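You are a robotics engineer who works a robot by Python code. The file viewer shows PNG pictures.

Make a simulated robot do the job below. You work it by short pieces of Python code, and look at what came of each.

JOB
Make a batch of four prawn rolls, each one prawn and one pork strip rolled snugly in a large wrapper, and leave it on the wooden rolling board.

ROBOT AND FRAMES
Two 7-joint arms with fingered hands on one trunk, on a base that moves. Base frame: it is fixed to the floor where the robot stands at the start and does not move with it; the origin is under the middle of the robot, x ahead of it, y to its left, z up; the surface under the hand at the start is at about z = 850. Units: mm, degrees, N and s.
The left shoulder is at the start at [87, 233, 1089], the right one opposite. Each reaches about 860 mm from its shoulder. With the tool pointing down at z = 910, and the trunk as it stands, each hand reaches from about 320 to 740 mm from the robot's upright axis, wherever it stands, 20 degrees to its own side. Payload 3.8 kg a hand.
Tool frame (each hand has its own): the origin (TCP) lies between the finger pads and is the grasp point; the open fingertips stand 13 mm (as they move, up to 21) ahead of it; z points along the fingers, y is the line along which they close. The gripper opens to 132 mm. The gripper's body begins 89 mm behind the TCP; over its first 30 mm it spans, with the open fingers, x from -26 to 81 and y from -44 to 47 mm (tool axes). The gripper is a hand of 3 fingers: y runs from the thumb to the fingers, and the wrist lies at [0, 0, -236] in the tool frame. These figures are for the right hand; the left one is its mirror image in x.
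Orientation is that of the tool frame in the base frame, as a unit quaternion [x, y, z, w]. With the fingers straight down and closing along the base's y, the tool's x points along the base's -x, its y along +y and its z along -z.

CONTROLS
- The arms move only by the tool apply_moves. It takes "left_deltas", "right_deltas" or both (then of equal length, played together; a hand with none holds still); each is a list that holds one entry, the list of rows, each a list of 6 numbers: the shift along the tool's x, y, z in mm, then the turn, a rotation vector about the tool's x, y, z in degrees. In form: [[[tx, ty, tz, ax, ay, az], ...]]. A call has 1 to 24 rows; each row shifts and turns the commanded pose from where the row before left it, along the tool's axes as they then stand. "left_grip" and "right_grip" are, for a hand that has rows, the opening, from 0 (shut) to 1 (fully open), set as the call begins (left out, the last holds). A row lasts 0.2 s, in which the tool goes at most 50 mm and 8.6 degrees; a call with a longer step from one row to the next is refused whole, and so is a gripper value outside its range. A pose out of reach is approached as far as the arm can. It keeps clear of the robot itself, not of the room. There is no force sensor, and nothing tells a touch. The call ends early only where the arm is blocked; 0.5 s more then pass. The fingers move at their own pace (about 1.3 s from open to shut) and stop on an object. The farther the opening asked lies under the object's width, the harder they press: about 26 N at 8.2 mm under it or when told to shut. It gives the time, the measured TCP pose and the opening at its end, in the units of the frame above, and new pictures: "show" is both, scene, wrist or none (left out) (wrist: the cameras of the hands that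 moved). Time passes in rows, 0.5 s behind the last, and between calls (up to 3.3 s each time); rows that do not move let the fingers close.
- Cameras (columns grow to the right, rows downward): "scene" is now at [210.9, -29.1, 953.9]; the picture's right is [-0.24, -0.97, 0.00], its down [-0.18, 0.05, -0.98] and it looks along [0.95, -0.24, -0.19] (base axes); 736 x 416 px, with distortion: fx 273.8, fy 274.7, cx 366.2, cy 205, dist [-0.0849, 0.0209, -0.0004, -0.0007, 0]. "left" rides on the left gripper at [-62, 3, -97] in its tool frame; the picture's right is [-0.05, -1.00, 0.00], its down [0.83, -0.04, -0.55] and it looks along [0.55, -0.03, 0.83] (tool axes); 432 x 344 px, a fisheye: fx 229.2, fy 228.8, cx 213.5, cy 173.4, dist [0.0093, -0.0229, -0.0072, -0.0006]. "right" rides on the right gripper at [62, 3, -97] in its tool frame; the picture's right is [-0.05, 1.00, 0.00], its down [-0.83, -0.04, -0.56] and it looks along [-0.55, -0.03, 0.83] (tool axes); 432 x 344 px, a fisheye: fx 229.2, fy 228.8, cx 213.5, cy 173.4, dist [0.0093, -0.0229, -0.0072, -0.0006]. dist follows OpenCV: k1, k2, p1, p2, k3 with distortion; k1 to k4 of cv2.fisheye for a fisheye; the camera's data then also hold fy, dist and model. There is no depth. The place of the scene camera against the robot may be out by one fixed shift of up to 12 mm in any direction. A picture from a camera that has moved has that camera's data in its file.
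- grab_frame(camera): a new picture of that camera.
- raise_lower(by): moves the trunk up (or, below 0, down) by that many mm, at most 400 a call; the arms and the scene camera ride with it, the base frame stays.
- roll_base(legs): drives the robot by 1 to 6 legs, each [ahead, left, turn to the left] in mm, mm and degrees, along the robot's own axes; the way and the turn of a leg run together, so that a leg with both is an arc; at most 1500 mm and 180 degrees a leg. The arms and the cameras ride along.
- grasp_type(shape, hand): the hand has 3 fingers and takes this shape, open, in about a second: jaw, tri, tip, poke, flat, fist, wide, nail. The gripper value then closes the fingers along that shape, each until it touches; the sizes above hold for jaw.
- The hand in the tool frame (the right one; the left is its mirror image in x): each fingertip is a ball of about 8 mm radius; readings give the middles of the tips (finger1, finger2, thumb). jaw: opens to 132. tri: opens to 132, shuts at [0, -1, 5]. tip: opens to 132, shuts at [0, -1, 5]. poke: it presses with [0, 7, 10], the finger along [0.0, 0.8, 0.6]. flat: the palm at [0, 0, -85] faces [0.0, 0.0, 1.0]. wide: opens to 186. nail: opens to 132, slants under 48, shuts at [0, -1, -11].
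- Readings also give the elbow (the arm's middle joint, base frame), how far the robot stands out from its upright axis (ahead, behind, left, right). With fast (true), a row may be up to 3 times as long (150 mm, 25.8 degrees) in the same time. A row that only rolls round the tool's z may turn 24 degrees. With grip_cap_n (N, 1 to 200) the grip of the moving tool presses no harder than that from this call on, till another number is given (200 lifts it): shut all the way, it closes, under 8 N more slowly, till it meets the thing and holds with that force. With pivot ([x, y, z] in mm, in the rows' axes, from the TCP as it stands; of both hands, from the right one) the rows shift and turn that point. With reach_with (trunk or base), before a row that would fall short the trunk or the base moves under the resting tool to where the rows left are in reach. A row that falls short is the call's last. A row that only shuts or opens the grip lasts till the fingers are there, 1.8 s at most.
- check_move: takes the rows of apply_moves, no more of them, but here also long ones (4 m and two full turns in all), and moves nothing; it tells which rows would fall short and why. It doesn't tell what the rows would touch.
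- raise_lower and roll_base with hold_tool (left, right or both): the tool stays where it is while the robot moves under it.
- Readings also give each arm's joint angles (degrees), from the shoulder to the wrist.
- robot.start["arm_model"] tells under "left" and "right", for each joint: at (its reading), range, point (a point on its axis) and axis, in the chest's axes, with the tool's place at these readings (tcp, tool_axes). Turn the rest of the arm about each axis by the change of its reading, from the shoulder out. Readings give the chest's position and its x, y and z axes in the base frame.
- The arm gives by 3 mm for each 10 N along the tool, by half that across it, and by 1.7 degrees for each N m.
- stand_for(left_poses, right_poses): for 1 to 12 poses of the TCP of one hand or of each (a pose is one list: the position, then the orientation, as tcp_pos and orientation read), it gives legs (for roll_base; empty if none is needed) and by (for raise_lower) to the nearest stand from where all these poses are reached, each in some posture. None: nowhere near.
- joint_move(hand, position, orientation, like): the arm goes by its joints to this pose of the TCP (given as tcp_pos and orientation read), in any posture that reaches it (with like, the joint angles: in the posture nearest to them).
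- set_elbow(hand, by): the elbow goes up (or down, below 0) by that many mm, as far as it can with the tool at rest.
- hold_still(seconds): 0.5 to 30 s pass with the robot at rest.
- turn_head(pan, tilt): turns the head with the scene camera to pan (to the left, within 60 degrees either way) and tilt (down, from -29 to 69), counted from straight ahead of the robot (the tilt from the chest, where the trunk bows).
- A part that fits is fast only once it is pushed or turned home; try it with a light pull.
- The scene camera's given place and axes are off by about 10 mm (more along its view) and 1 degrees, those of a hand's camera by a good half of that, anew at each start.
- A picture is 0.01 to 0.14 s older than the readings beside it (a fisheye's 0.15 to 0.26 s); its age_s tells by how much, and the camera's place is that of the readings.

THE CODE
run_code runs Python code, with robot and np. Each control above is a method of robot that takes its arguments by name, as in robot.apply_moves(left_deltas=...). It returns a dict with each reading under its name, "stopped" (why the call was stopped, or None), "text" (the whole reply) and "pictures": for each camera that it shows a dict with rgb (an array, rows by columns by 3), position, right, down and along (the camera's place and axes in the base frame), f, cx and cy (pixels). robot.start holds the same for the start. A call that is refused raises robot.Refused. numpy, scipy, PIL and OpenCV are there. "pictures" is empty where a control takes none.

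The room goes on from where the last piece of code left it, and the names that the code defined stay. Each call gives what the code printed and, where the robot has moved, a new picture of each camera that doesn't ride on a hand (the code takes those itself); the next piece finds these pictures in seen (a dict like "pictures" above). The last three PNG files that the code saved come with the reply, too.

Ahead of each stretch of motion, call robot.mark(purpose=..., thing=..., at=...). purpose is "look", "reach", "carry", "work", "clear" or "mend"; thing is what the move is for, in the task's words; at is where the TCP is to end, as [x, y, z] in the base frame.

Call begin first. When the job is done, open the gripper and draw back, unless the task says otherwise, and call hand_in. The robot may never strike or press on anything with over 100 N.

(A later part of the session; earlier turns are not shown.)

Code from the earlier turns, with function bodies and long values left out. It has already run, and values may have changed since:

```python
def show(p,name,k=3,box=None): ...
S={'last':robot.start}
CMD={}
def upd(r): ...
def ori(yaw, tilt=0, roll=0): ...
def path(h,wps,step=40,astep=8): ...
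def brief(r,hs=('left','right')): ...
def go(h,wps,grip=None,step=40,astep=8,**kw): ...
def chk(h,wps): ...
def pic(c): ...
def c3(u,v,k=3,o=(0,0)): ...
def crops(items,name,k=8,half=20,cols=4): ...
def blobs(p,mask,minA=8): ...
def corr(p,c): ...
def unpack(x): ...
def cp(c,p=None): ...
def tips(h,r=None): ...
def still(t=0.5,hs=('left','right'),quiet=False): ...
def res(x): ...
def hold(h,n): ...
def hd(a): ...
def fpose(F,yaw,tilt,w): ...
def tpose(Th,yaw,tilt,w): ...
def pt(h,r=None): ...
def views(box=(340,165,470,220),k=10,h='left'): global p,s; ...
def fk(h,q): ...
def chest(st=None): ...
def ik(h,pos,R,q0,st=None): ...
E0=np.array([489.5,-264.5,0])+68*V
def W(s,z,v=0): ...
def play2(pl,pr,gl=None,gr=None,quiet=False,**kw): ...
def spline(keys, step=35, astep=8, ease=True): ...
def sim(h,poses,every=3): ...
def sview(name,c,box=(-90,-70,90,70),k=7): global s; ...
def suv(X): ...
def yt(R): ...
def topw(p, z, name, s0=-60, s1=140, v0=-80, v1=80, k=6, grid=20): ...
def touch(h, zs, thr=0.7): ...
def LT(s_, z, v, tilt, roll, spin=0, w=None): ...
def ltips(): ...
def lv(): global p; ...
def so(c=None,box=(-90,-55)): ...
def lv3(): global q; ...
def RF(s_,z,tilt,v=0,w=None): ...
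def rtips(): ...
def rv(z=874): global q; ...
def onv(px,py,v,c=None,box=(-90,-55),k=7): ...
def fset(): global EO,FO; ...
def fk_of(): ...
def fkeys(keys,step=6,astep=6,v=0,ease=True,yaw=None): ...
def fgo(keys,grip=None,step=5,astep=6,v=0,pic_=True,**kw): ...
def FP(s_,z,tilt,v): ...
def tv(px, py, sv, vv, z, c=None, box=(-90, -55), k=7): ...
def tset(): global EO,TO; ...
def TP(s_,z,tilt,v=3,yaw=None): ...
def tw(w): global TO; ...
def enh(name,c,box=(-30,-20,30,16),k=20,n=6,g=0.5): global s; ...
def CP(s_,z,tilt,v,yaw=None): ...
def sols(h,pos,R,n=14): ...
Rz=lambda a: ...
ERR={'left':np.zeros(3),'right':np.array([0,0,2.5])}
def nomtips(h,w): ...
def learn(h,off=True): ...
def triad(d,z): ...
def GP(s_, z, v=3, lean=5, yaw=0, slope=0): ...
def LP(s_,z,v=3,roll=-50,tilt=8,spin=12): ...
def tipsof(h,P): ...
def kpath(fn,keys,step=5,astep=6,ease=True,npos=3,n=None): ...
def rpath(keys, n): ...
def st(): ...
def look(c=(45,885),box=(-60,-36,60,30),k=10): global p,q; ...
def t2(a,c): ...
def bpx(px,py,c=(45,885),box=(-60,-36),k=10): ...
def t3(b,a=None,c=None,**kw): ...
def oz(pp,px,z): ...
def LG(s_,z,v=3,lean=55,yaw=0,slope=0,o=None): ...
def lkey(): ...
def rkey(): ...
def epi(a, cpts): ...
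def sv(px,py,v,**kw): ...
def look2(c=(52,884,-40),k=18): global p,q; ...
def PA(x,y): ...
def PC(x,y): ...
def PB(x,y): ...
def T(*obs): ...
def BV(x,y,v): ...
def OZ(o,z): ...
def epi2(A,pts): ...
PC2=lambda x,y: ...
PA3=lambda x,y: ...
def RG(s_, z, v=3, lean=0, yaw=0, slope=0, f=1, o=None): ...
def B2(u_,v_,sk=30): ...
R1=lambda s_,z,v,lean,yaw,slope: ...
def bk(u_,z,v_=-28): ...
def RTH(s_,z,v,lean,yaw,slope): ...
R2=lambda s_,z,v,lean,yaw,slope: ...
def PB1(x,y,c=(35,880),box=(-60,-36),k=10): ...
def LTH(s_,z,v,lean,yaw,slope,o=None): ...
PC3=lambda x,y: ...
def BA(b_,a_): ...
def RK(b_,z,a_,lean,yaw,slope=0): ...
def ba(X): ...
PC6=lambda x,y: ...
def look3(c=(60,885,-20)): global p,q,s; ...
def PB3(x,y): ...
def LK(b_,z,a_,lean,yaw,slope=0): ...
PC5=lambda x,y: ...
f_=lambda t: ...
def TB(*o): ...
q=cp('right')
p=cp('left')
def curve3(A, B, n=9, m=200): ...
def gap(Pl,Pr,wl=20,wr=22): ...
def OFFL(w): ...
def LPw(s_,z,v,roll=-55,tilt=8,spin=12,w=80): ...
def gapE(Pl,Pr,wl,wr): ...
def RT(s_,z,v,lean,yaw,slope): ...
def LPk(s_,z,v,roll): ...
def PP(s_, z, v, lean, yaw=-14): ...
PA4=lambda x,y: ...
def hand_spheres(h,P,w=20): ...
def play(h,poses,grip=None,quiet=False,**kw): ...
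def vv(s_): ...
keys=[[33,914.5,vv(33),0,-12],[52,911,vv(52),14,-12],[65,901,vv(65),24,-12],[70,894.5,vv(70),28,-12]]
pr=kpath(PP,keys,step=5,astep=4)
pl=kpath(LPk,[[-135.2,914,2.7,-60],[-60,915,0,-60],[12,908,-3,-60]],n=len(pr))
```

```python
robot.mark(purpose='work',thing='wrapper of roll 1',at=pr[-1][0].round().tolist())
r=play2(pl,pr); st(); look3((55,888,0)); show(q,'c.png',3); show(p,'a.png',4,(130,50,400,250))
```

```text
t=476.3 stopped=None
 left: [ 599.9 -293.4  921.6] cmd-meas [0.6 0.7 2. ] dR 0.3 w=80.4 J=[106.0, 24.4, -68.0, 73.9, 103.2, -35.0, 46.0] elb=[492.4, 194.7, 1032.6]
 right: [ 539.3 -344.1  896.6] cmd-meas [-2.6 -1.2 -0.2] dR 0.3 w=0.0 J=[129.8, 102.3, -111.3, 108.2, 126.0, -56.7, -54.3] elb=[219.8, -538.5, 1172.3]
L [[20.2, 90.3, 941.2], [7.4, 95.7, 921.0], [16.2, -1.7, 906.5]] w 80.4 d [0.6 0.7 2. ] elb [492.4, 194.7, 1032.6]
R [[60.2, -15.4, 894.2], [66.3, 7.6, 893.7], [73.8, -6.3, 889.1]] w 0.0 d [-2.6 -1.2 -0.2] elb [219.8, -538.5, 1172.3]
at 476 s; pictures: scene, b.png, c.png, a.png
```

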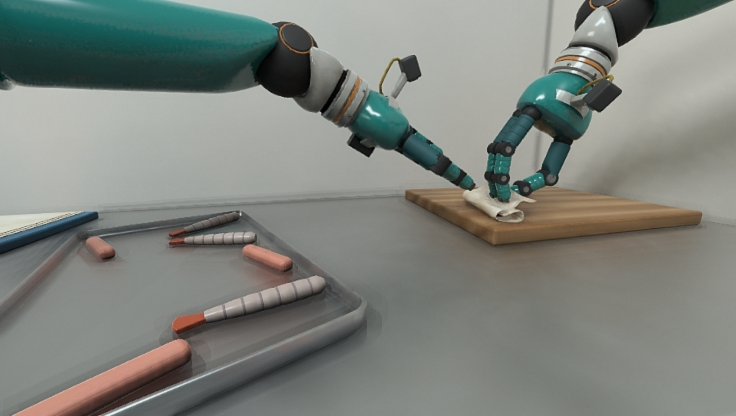

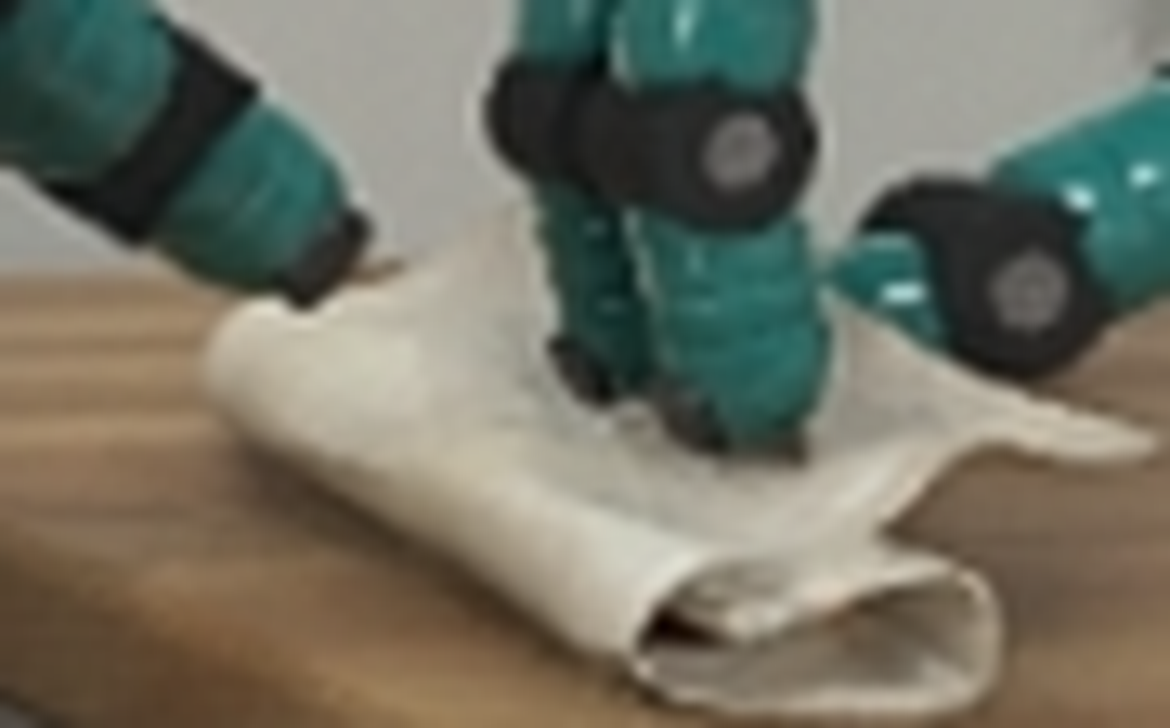

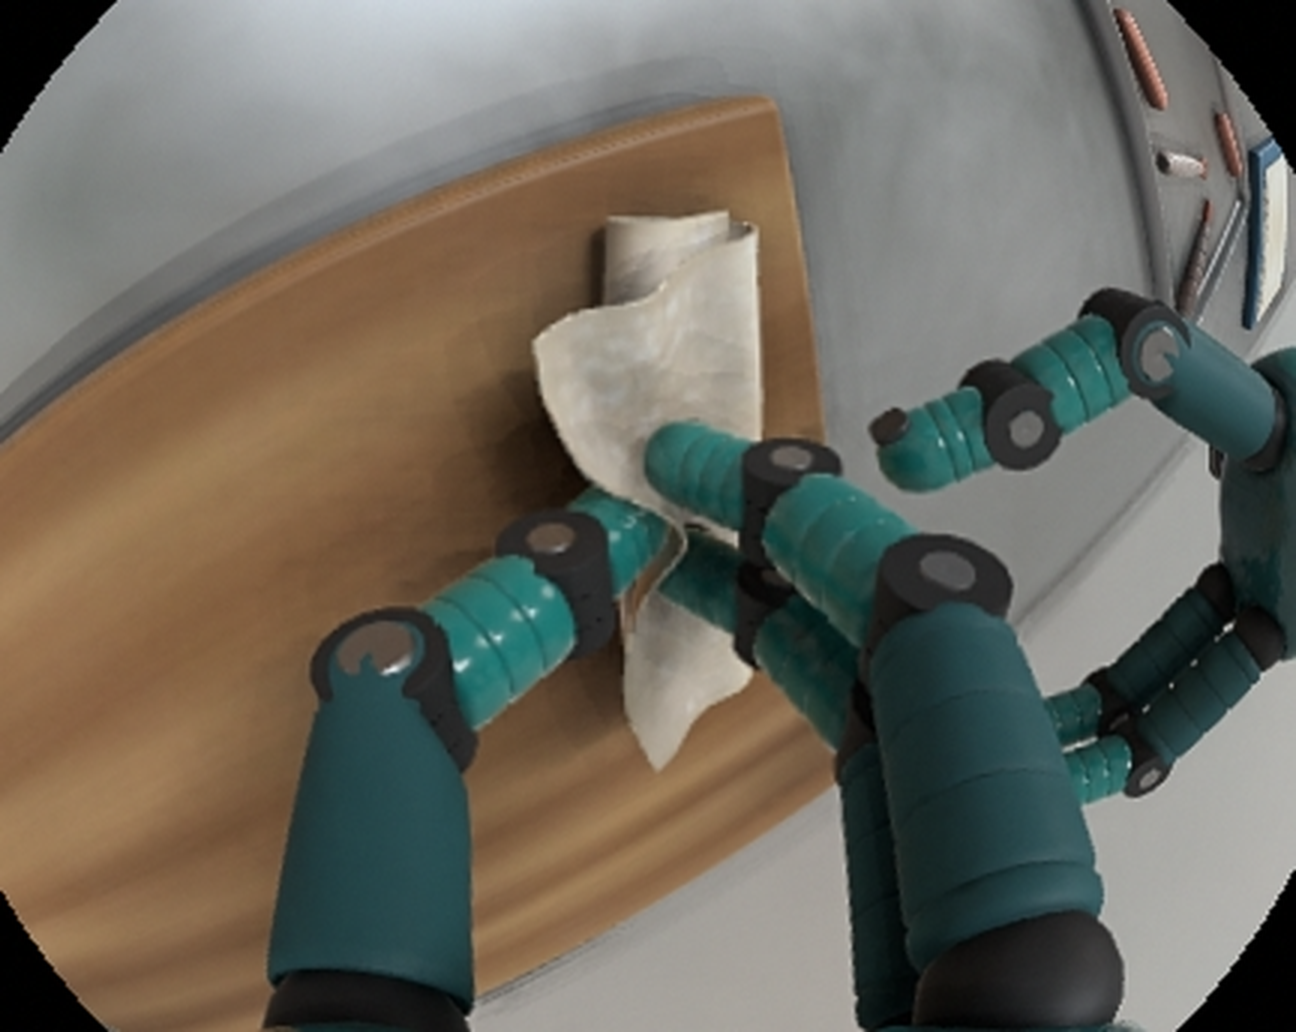

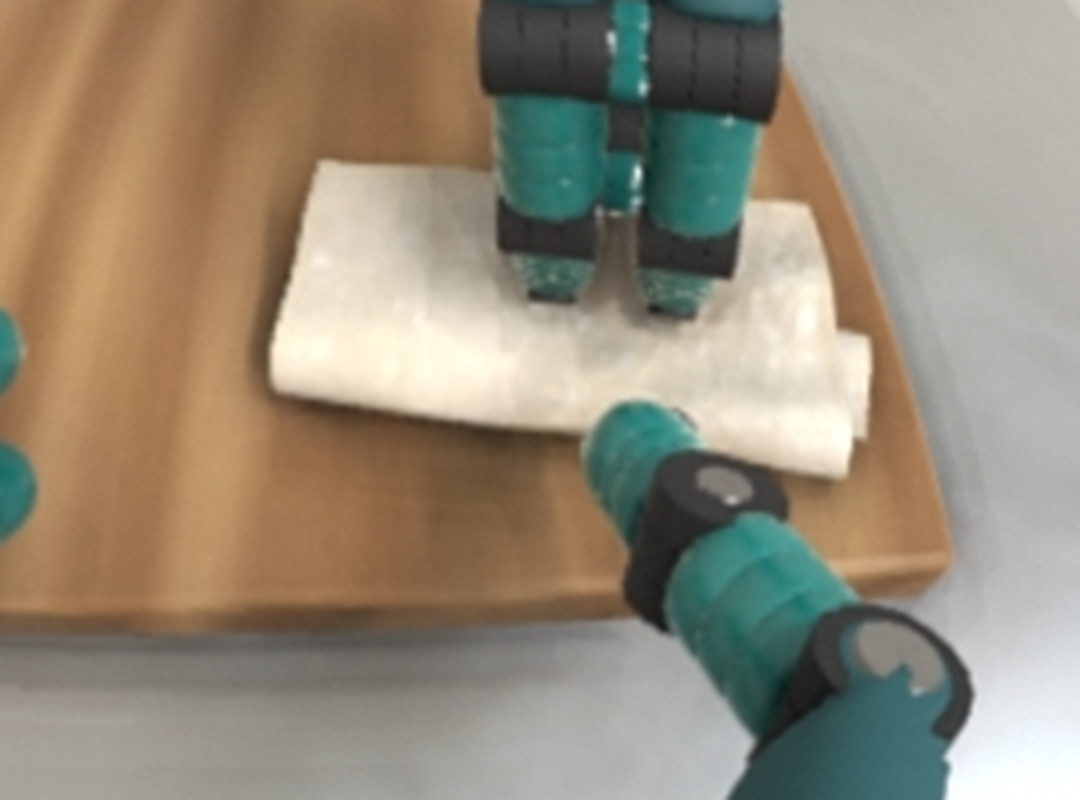

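```python
pr=[PP(70,894.5,vv(70),28,-12),PP(73,896,vv(73),26,-12),PP(77,898,vv(77),22,-12),PP(81,901,vv(81),18,-12)]
r=play('right',pr,grip=26/132); st(); look3((60,888,0)); show(q,'c.png',3); show(p,'a.png',4,(130,50,400,250))
```

```text
t=478.1 stopped=None
 right: [ 534.  -353.3  902.5] cmd-meas [-1.  -1.7  0.6] dR 0.2 w=26.8 J=[132.8, 99.5, -110.1, 108.8, 117.3, -64.8, -44.7] elb=[235.2, -532.8, 1179.9]
L [[20.1, 90.4, 941.1], [7.3, 95.8, 920.9], [16.1, -1.6, 906.4]] w 80.4 d [0.5 0.6 2.1] elb [496.4, 194.2, 1032.6]
R [[56.5, -16.6, 904.0], [62.8, 7.2, 904.0], [99.3, -13.0, 892.0]] w 26.8 d [-1.  -1.7  0.6] elb [235.2, -532.8, 1179.9]
at 478 s; pictures: scene, b.png, c.png, a.png
```

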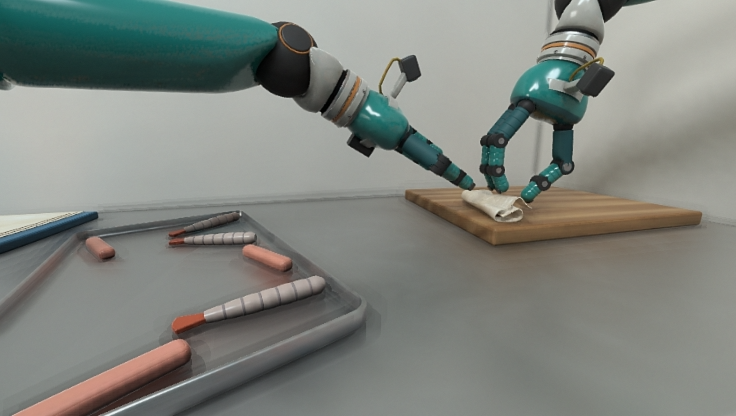

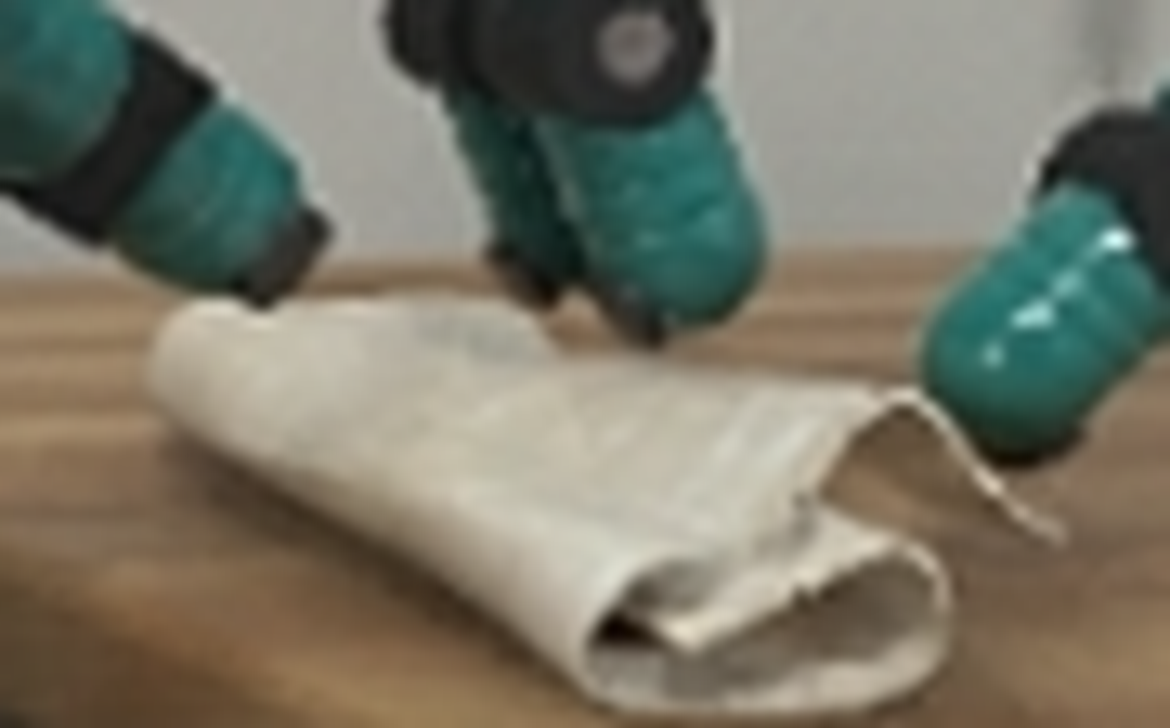

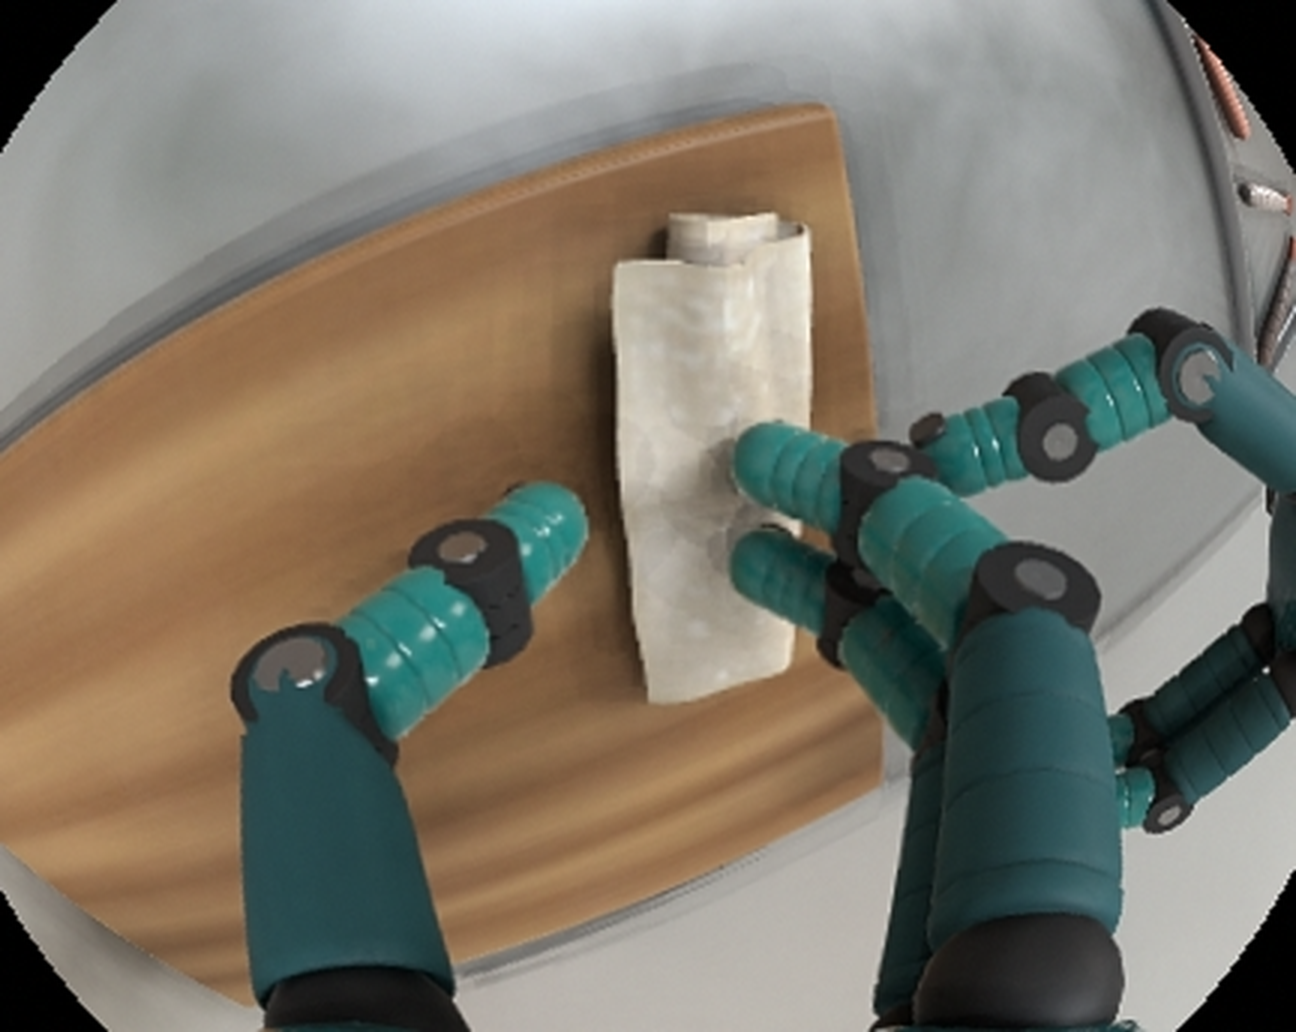

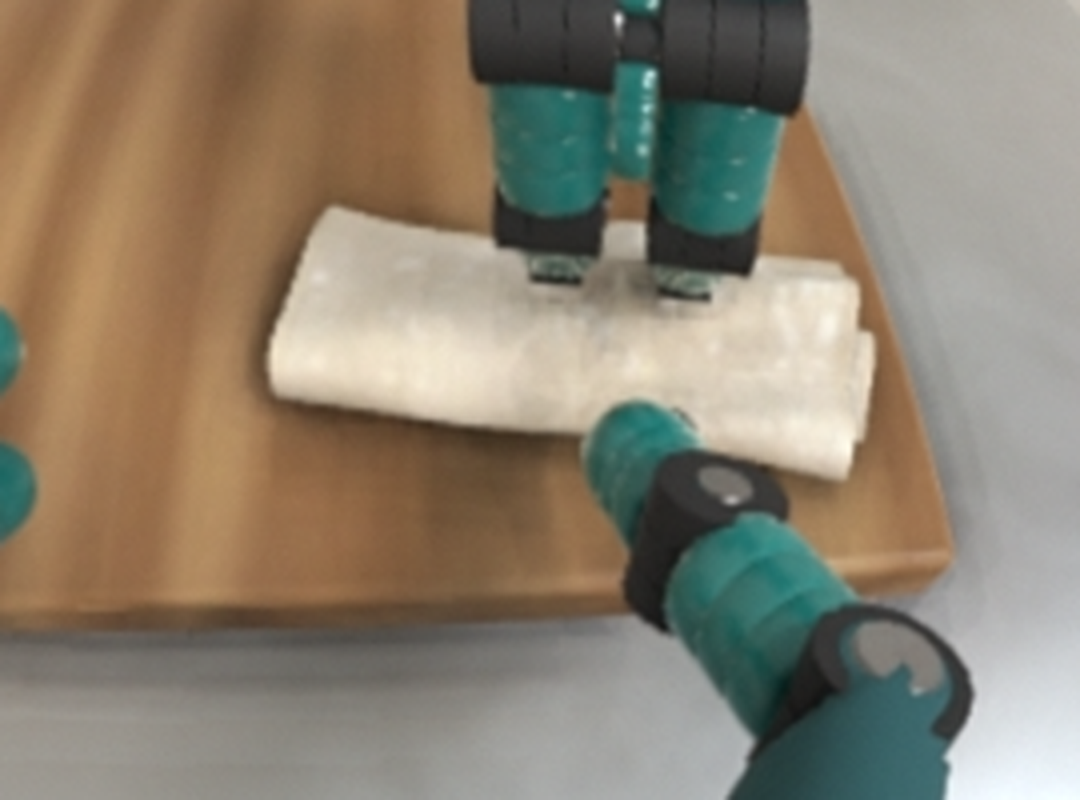

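```python
PA4=lambda x,y:(p,130+(x+.5)/4-.5,50+(y+.5)/4-.5)
print('tail near corner',T(PB3(1063,540),PC3(616,262)),'far corner',T(PC3(650,702),PA4(333,206)))
print('tail crest near',T(PB3(905,395),PC3(675,262)))
print('front near',T(PB3(583,660),PC3(808,228),PA4(848,476)),'front far',T(PB3(150,370),PA4(272,385)))
print('rear near',T(PB3(950,600),PC3(668,216)),'flap corner',T(PB3(690,650),PC3(777,214),PA4(866,440)))
print('front',[OZ(PA4(x,y),874) for x,y in ((280,398),(420,420),(560,435),(760,465))])
print('tail edge',[OZ(PC3(x,y),881) for x,y in ((614,300),(617,400),(622,500),(635,600))])
topw(q,882,'c.png',0,120,-70,90,6,10)
```

```text
tail near corner (array([ 68.7, -53. , 882.9]), np.float64(0.8)) far corner (array([ 91.1,  53. , 885.6]), np.float64(0.5))
tail crest near (array([ 58.4, -49.6, 893.3]), np.float64(4.8))
front near (array([ 25.7, -46.4, 873.4]), np.float64(0.2)) front far (array([ 49.7,  65.9, 878.3]), np.float64(0.8))
rear near (array([ 55.4, -56.7, 878.7]), np.float64(1.7)) flap corner (array([ 32.6, -51.4, 874.9]), np.float64(0.4))
front [array([ 50.1,  65.1, 874. ]), array([ 42.7,  36.5, 874. ]), array([ 37.5,   9.6, 874. ]), array([ 28.9, -28.5, 874. ])]
tail edge [array([ 71.1, -46.5, 881. ]), array([ 75.9, -27.2, 881. ]), array([ 81. ,  -5.3, 881. ]), array([ 85.3,  21.9, 881. ])]
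at 478 s; pictures: c.png
```

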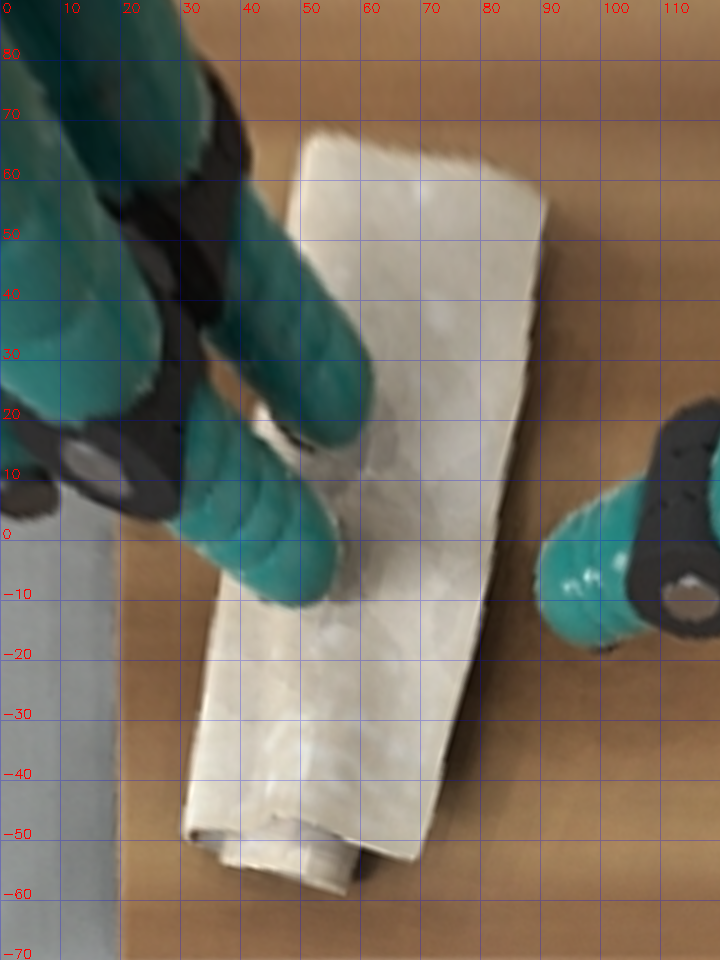

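```python
learn('right',off=False); learn('left',off=False)
print(ERR)
pl=kpath(LPk,[[16,906.4,-1.6,-60],[-50,918,0,-60],[-130,935,0,-58]],step=25)
pr=[CMD['right']]+kpath(PP,[[81,901,vv(81),18,-12],[68,906,2,8,-12],[50,904,7,0,-12]],step=6,astep=4)
print(len(pl),len(pr))
robot.mark(purpose='work',thing='wrapper of roll 1',at=PP(53,882,6.5,0,-12)[0].round().tolist())
r=play2(pl,pr,gr=38/132); st(); learn('right')
pr=kpath(PP,[[50,904,7,0,-12],[50,896,7,0,-12],[51.5,889,6.7,0,-12],[53.5,882,6.3,0,-12]],step=4)
for P in pr: print(tipsof('right',P))
```

```text
{'left': array([0.5, 0.6, 2.1]), 'right': array([-1. , -1.7,  0.6])}
7 9
t=480.4 stopped=None
 left: [ 625.2 -149.3  950.1] cmd-meas [ 0.6 -1.9  1.4] dR 0.3 w=80.4 J=[101.1, 45.6, -61.7, 88.5, 111.3, -43.8, 39.7] elb=[489.6, 312.0, 1043.0]
 right: [ 556.2 -326.4  909.7] cmd-meas [-1.8 -1.1 -0.6] dR 0.1 w=38.1 J=[140.1, 82.7, -114.5, 104.4, 110.7, -75.1, -30.2] elb=[311.7, -484.7, 1213.2]
L [[-125.4, 91.6, 969.1], [-138.9, 96.8, 949.3], [-130.7, -0.6, 935.1]] w 80.4 d [ 0.6 -1.9  1.4] elb [489.6, 312.0, 1043.0]
R [[21.1, 2.2, 905.2], [25.7, 24.8, 904.7], [77.1, 2.3, 906.3]] w 38.1 d [-1.8 -1.1 -0.6] elb [311.7, -484.7, 1213.2]
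[[20.6, 1.3, 902.1], [25.2, 23.9, 901.6], [76.5, 1.5, 903.2]]
[[20.6, 1.3, 898.4], [25.2, 23.9, 897.9], [76.5, 1.5, 899.5]]
[[20.7, 1.3, 894.6], [25.3, 23.9, 894.1], [76.6, 1.4, 895.7]]
[[21.5, 1.1, 891.0], [26.1, 23.7, 890.5], [77.5, 1.3, 892.1]]
[[22.5, 0.9, 887.4], [27.1, 23.5, 886.9], [78.4, 1.1, 888.5]]
[[23.5, 0.7, 883.8], [28.1, 23.3, 883.3], [79.5, 0.9, 884.9]]
[[24.1, 0.6, 882.0], [28.7, 23.2, 881.5], [80.0, 0.8, 883.1]]
at 480 s; pictures: scene
```

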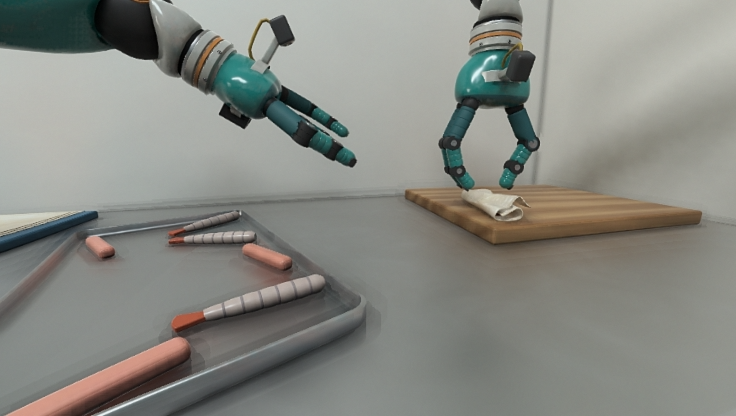

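```python
r=play('right',pr); st(); look3((60,885,0)); show(q,'c.png',3); show(p,'a.png',4,(130,0,400,200))
```

```text
t=482.1 stopped=None
 right: [ 554.4 -328.9  885.8] cmd-meas [-2.  -1.2  0.1] dR 0.1 w=38.1 J=[137.3, 82.9, -114.9, 105.8, 108.6, -72.2, -29.6] elb=[312.5, -484.4, 1204.0]
L [[-125.4, 91.6, 969.0], [-138.9, 96.8, 949.2], [-130.7, -0.6, 935.0]] w 80.4 d [ 0.6 -1.9  1.5] elb [489.6, 312.0, 1043.0]
R [[23.9, 0.8, 881.3], [28.5, 23.4, 880.8], [79.8, 1.0, 882.4]] w 38.1 d [-2.  -1.2  0.1] elb [312.5, -484.4, 1204.0]
at 482 s; pictures: scene, b.png, c.png, a.png
```

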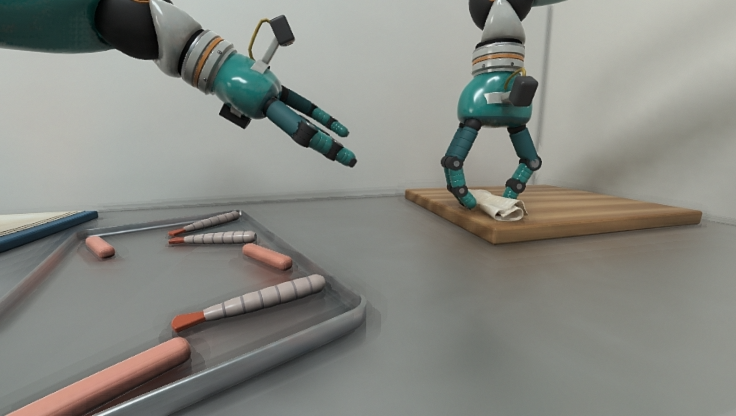

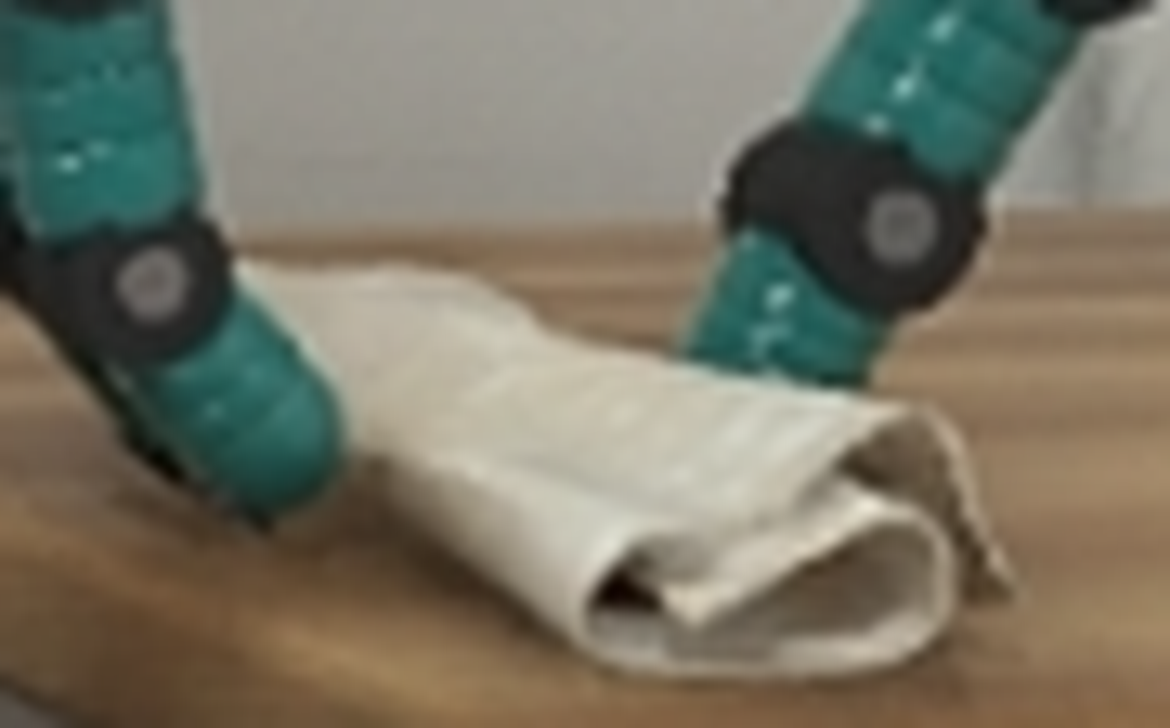

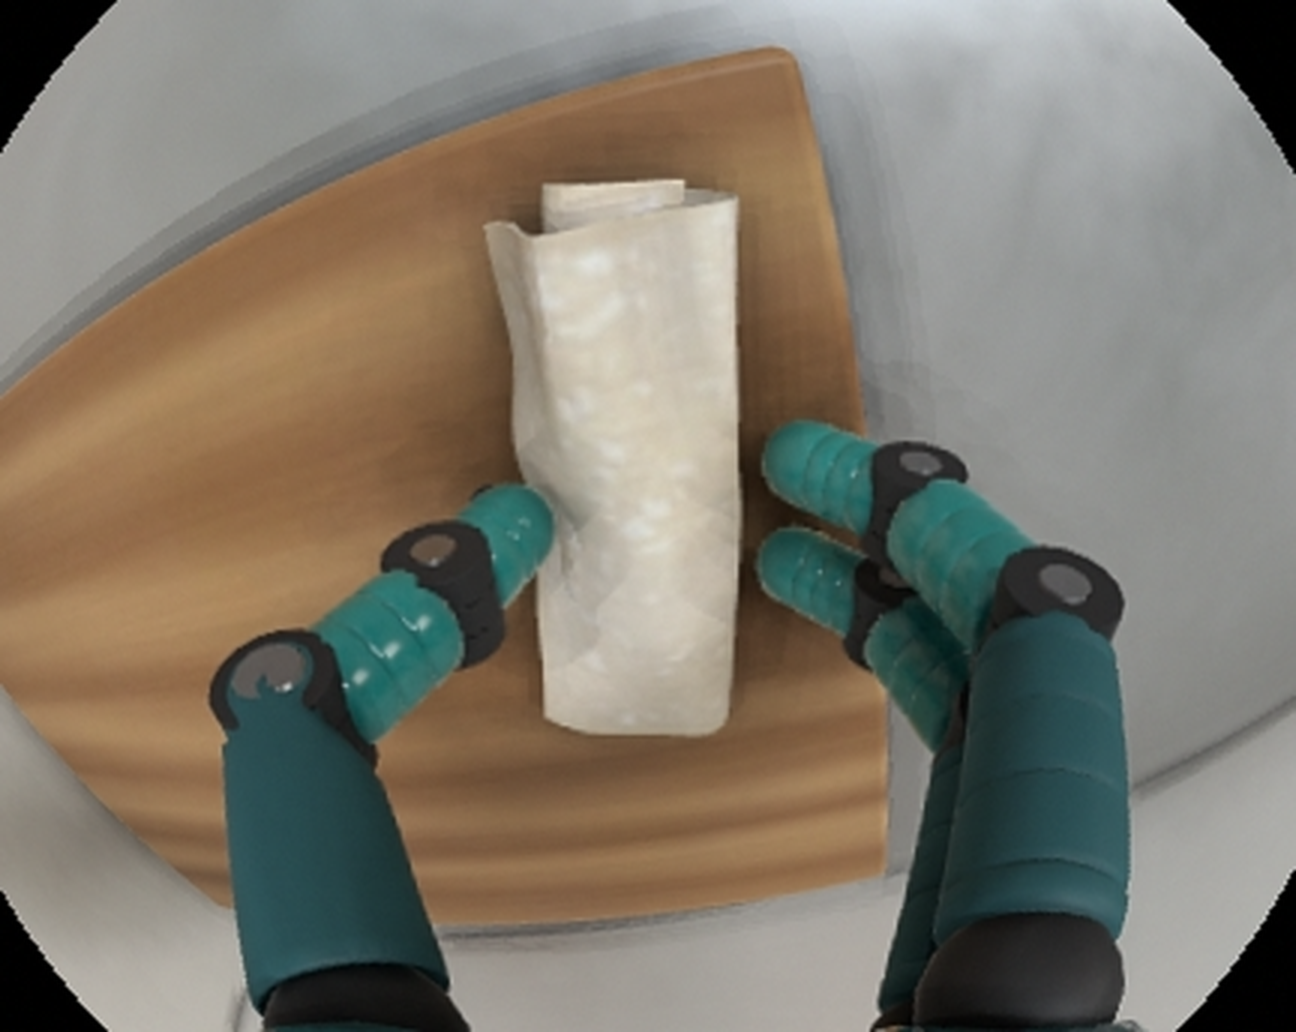

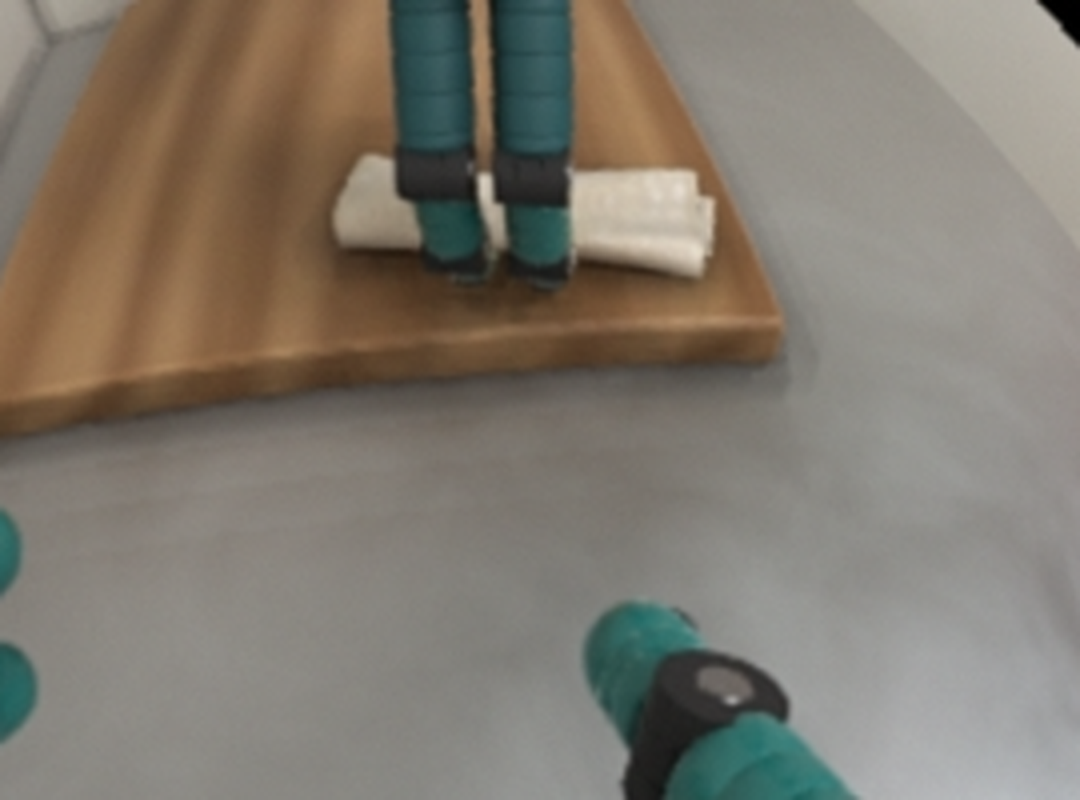

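```python
P=PP(52.5,881.3,6.5,1,-12)
r=play('right',[P,P,P,P],grip=23/132,grip_cap_n=2.5); st(); look3((60,885,0)); show(q,'c.png',3); show(p,'a.png',4,(130,0,400,200))
```

```text
t=483.1 stopped=None
 right: [ 553.7 -328.9  885.1] cmd-meas [-1.  -0.4  0.1] dR 0.2 w=29.2 J=[137.0, 83.5, -114.7, 105.9, 108.8, -71.4, -30.1] elb=[310.9, -491.3, 1203.7]
L [[-125.4, 91.6, 969.0], [-138.9, 96.8, 949.2], [-130.7, -0.6, 935.0]] w 80.4 d [ 0.6 -1.9  1.5] elb [489.6, 312.0, 1043.0]
R [[30.5, -1.5, 880.3], [34.3, 21.9, 879.6], [74.1, 1.3, 881.7]] w 29.2 d [-1.  -0.4  0.1] elb [310.9, -491.3, 1203.7]
at 483 s; pictures: scene, b.png, c.png, a.png
```

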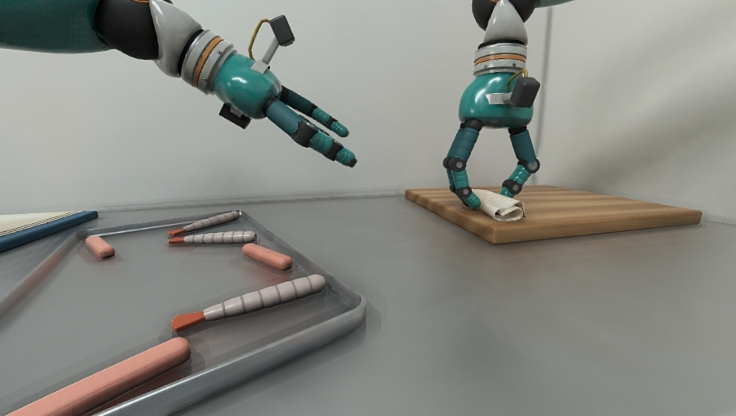

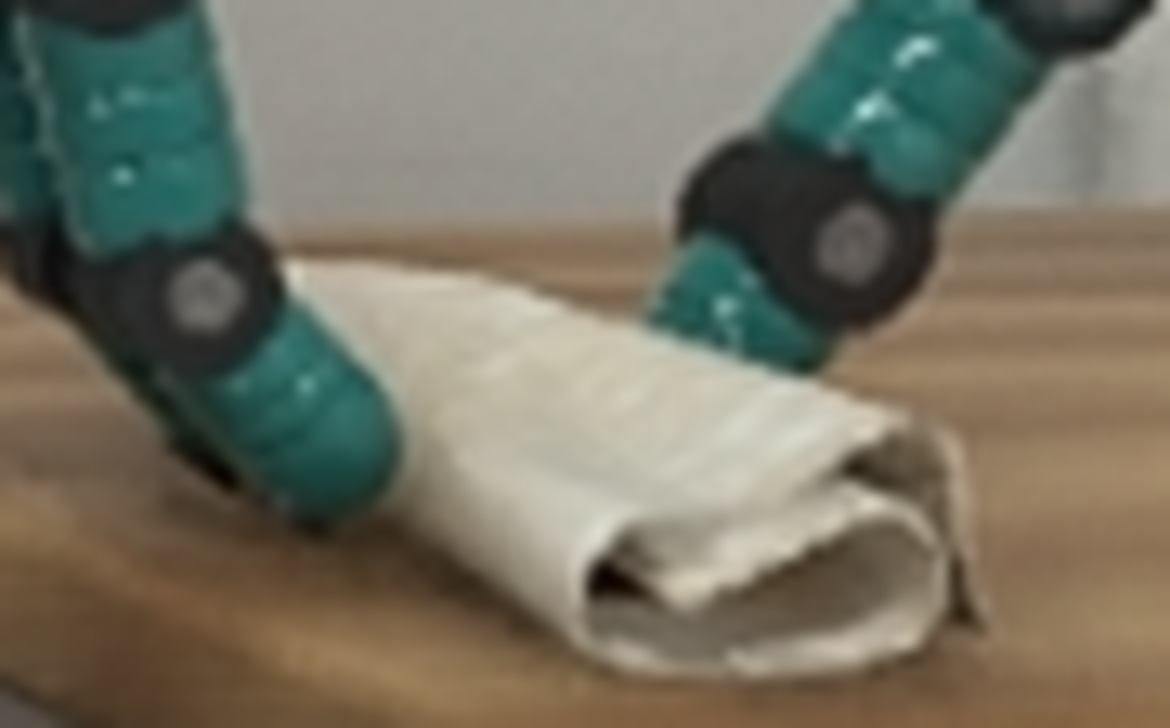

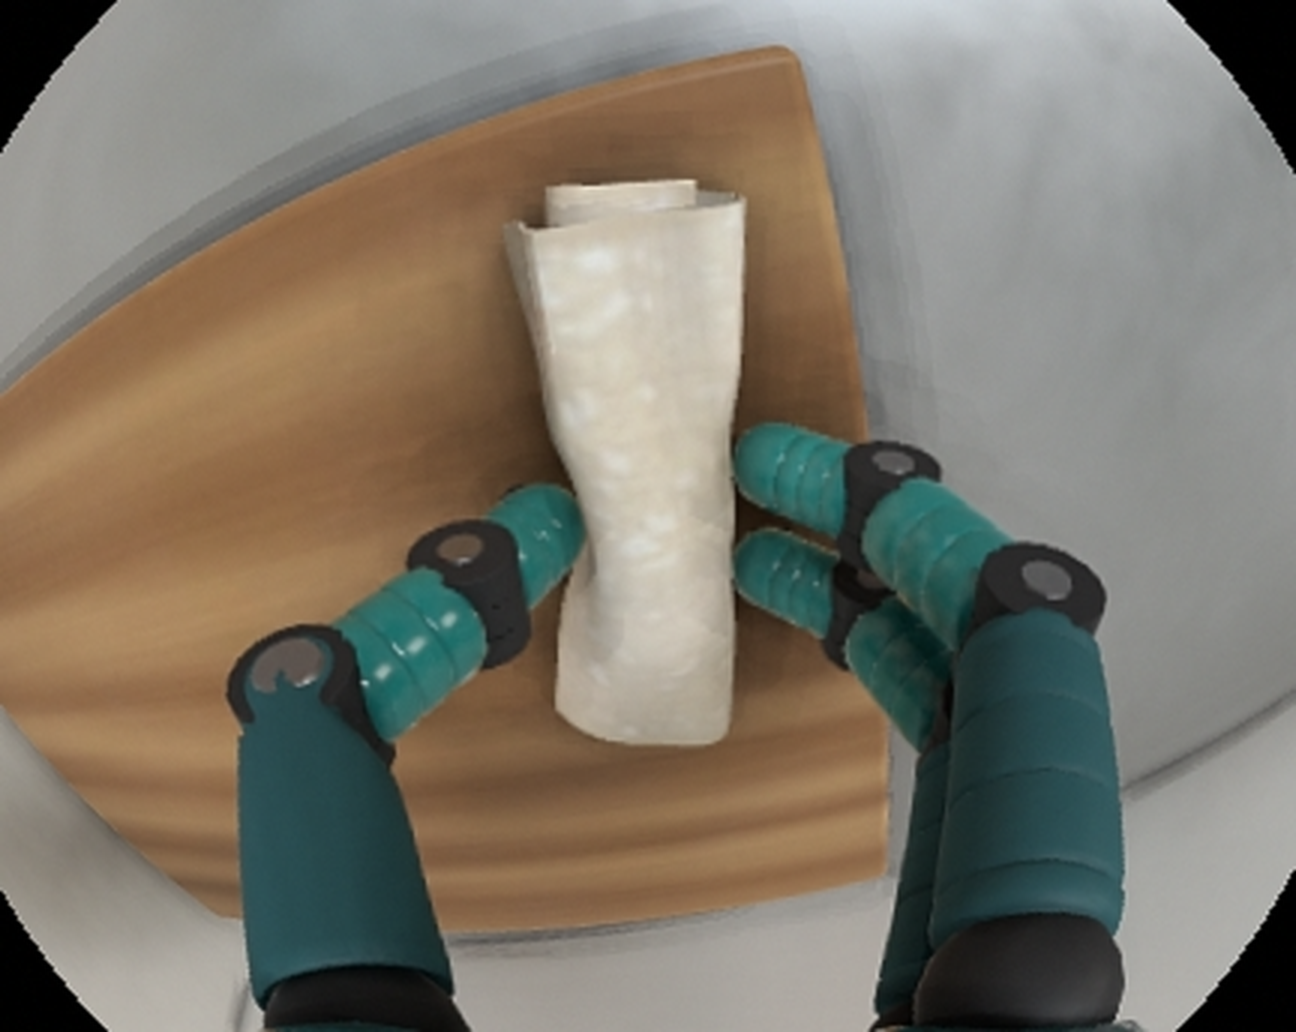

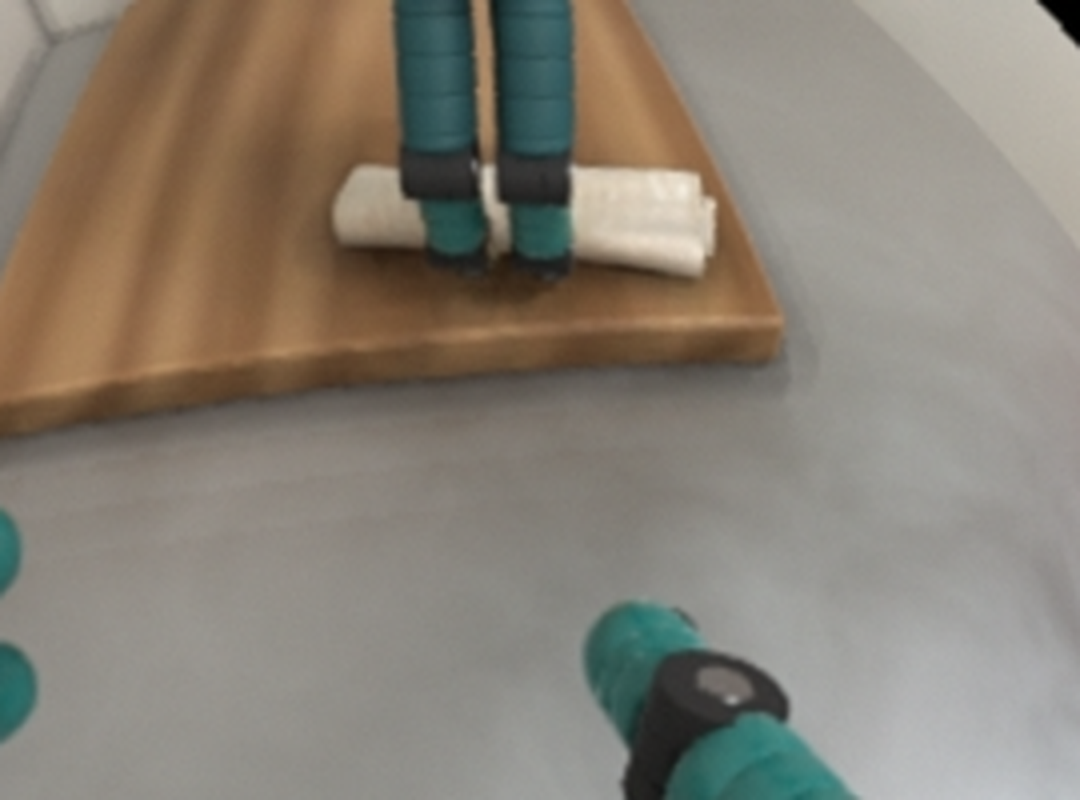

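```python
for tgt in ([215,881.8,130,-6,0],[160,881.8,130,-3,0],[105,881.8,135,0,0]):
    pr=kpath(PP,[[52.5,881.3,6.5,1,-12],tgt],step=14,astep=4); print(tgt); sim('right',pr,every=6)
r=chk('right',[PP(215,881.8,130,-6,0)])
```

```text
[215, 881.8, 130, -6, 0]
0 [ 556. -335.  885.] [ 137.   84. -115.  105.  109.  -72.  -31.] 0.0 [ 311. -491. 1203.]
6 [ 594. -407.  885.] [ 133.   82. -115.   90.  110.  -75.  -50.] 0.0 [ 320. -488. 1194.]
12 [ 632. -479.  886.] [ 129.   78. -115.   71.  111.  -78.  -69.] 0.0 [ 343. -476. 1180.]
15 [ 648. -509.  886.] [ 126.   75. -114.   61.  112.  -79.  -78.] 0.0 [ 357. -467. 1170.]
[160, 881.8, 130, -3, 0]
0 [ 557. -335.  885.] [ 137.   83. -115.  105.  109.  -72.  -32.] 0.0 [ 312. -490. 1203.]
6 [ 609. -398.  885.] [ 132.   79. -114.   86.  111.  -75.  -52.] 0.0 [ 333. -479. 1192.]
12 [ 657. -455.  886.] [ 127.   73. -113.   65.  114.  -78.  -72.] 0.0 [ 365. -459. 1174.]
[105, 881.8, 135, 0, 0]
0 [ 559. -333.  885.] [ 137.   83. -115.  105.  109.  -72.  -32.] 0.0 [ 313. -489. 1203.]
6 [ 629. -377.  886.] [ 131.   75. -113.   82.  114.  -74.  -54.] 0.0 [ 351. -465. 1189.]
10 [ 671. -402.  886.] [ 127.   69. -111.   66.  116.  -77.  -67.] 0.0 [ 379. -443. 1174.]
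every row is in reach
right fingertips at the last pose, as now bent (base frame): [[640.0, -486.0, 879.0], [663.0, -489.0, 879.0], [644.0, -530.0, 886.0]]
at 483 s; pictures: scene
```

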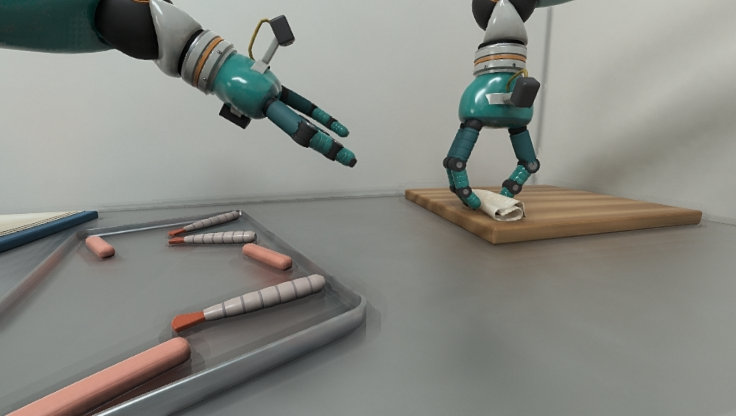

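```python
pr=kpath(PP,[[52.5,881.3,6.5,1,-12],[60,882.3,9,1,-12],[150,882.5,65,1,-5],[235,882,130,1,0]],step=14,astep=4)
pl=path('left',[(np.array([615,30,985.]),ori(-6,12,-30)),(np.array([590,285,935.]),ori(-4.5,14))],30,6)
print(len(pr),len(pl))
robot.mark(purpose='carry',thing='prawn roll 1',at=pr[-1][0].round().tolist())
r=play2(pl,pr,gl=21/132); st()
q=cp('right'); show(q,'c.png',3); sview('b.png',W(235,885,130),(-45,-28,45,28),13); p=cp('left'); show(p,'a.png',3)
```

```text
17 16
t=486.9 stopped=None
 left: [589.6 285.8 931.5] cmd-meas [ 0.4 -0.8  3.5] dR 0.3 w=21.2 J=[109.6, 96.3, -73.0, 118.2, 94.7, -79.3, 48.3] elb=[327.6, 507.4, 1159.1]
 right: [ 644.8 -528.6  887.2] cmd-meas [-0.5 -1.  -1.3] dR 0.4 w=26.1 J=[122.2, 76.0, -110.7, 52.8, 118.9, -80.5, -87.2] elb=[351.7, -473.6, 1159.0]
L [[-549.5, -40.5, 930.9], [-572.9, -42.2, 930.2], [-558.1, -78.2, 922.1]] w 21.2 d [ 0.4 -0.8  3.5] elb [327.6, 507.4, 1159.1]
R [[214.3, 116.6, 882.4], [213.9, 140.1, 882.6], [256.2, 128.3, 883.5]] w 26.1 d [-0.5 -1.  -1.3] elb [351.7, -473.6, 1159.0]
at 487 s; pictures: scene, c.png, b.png, a.png
```

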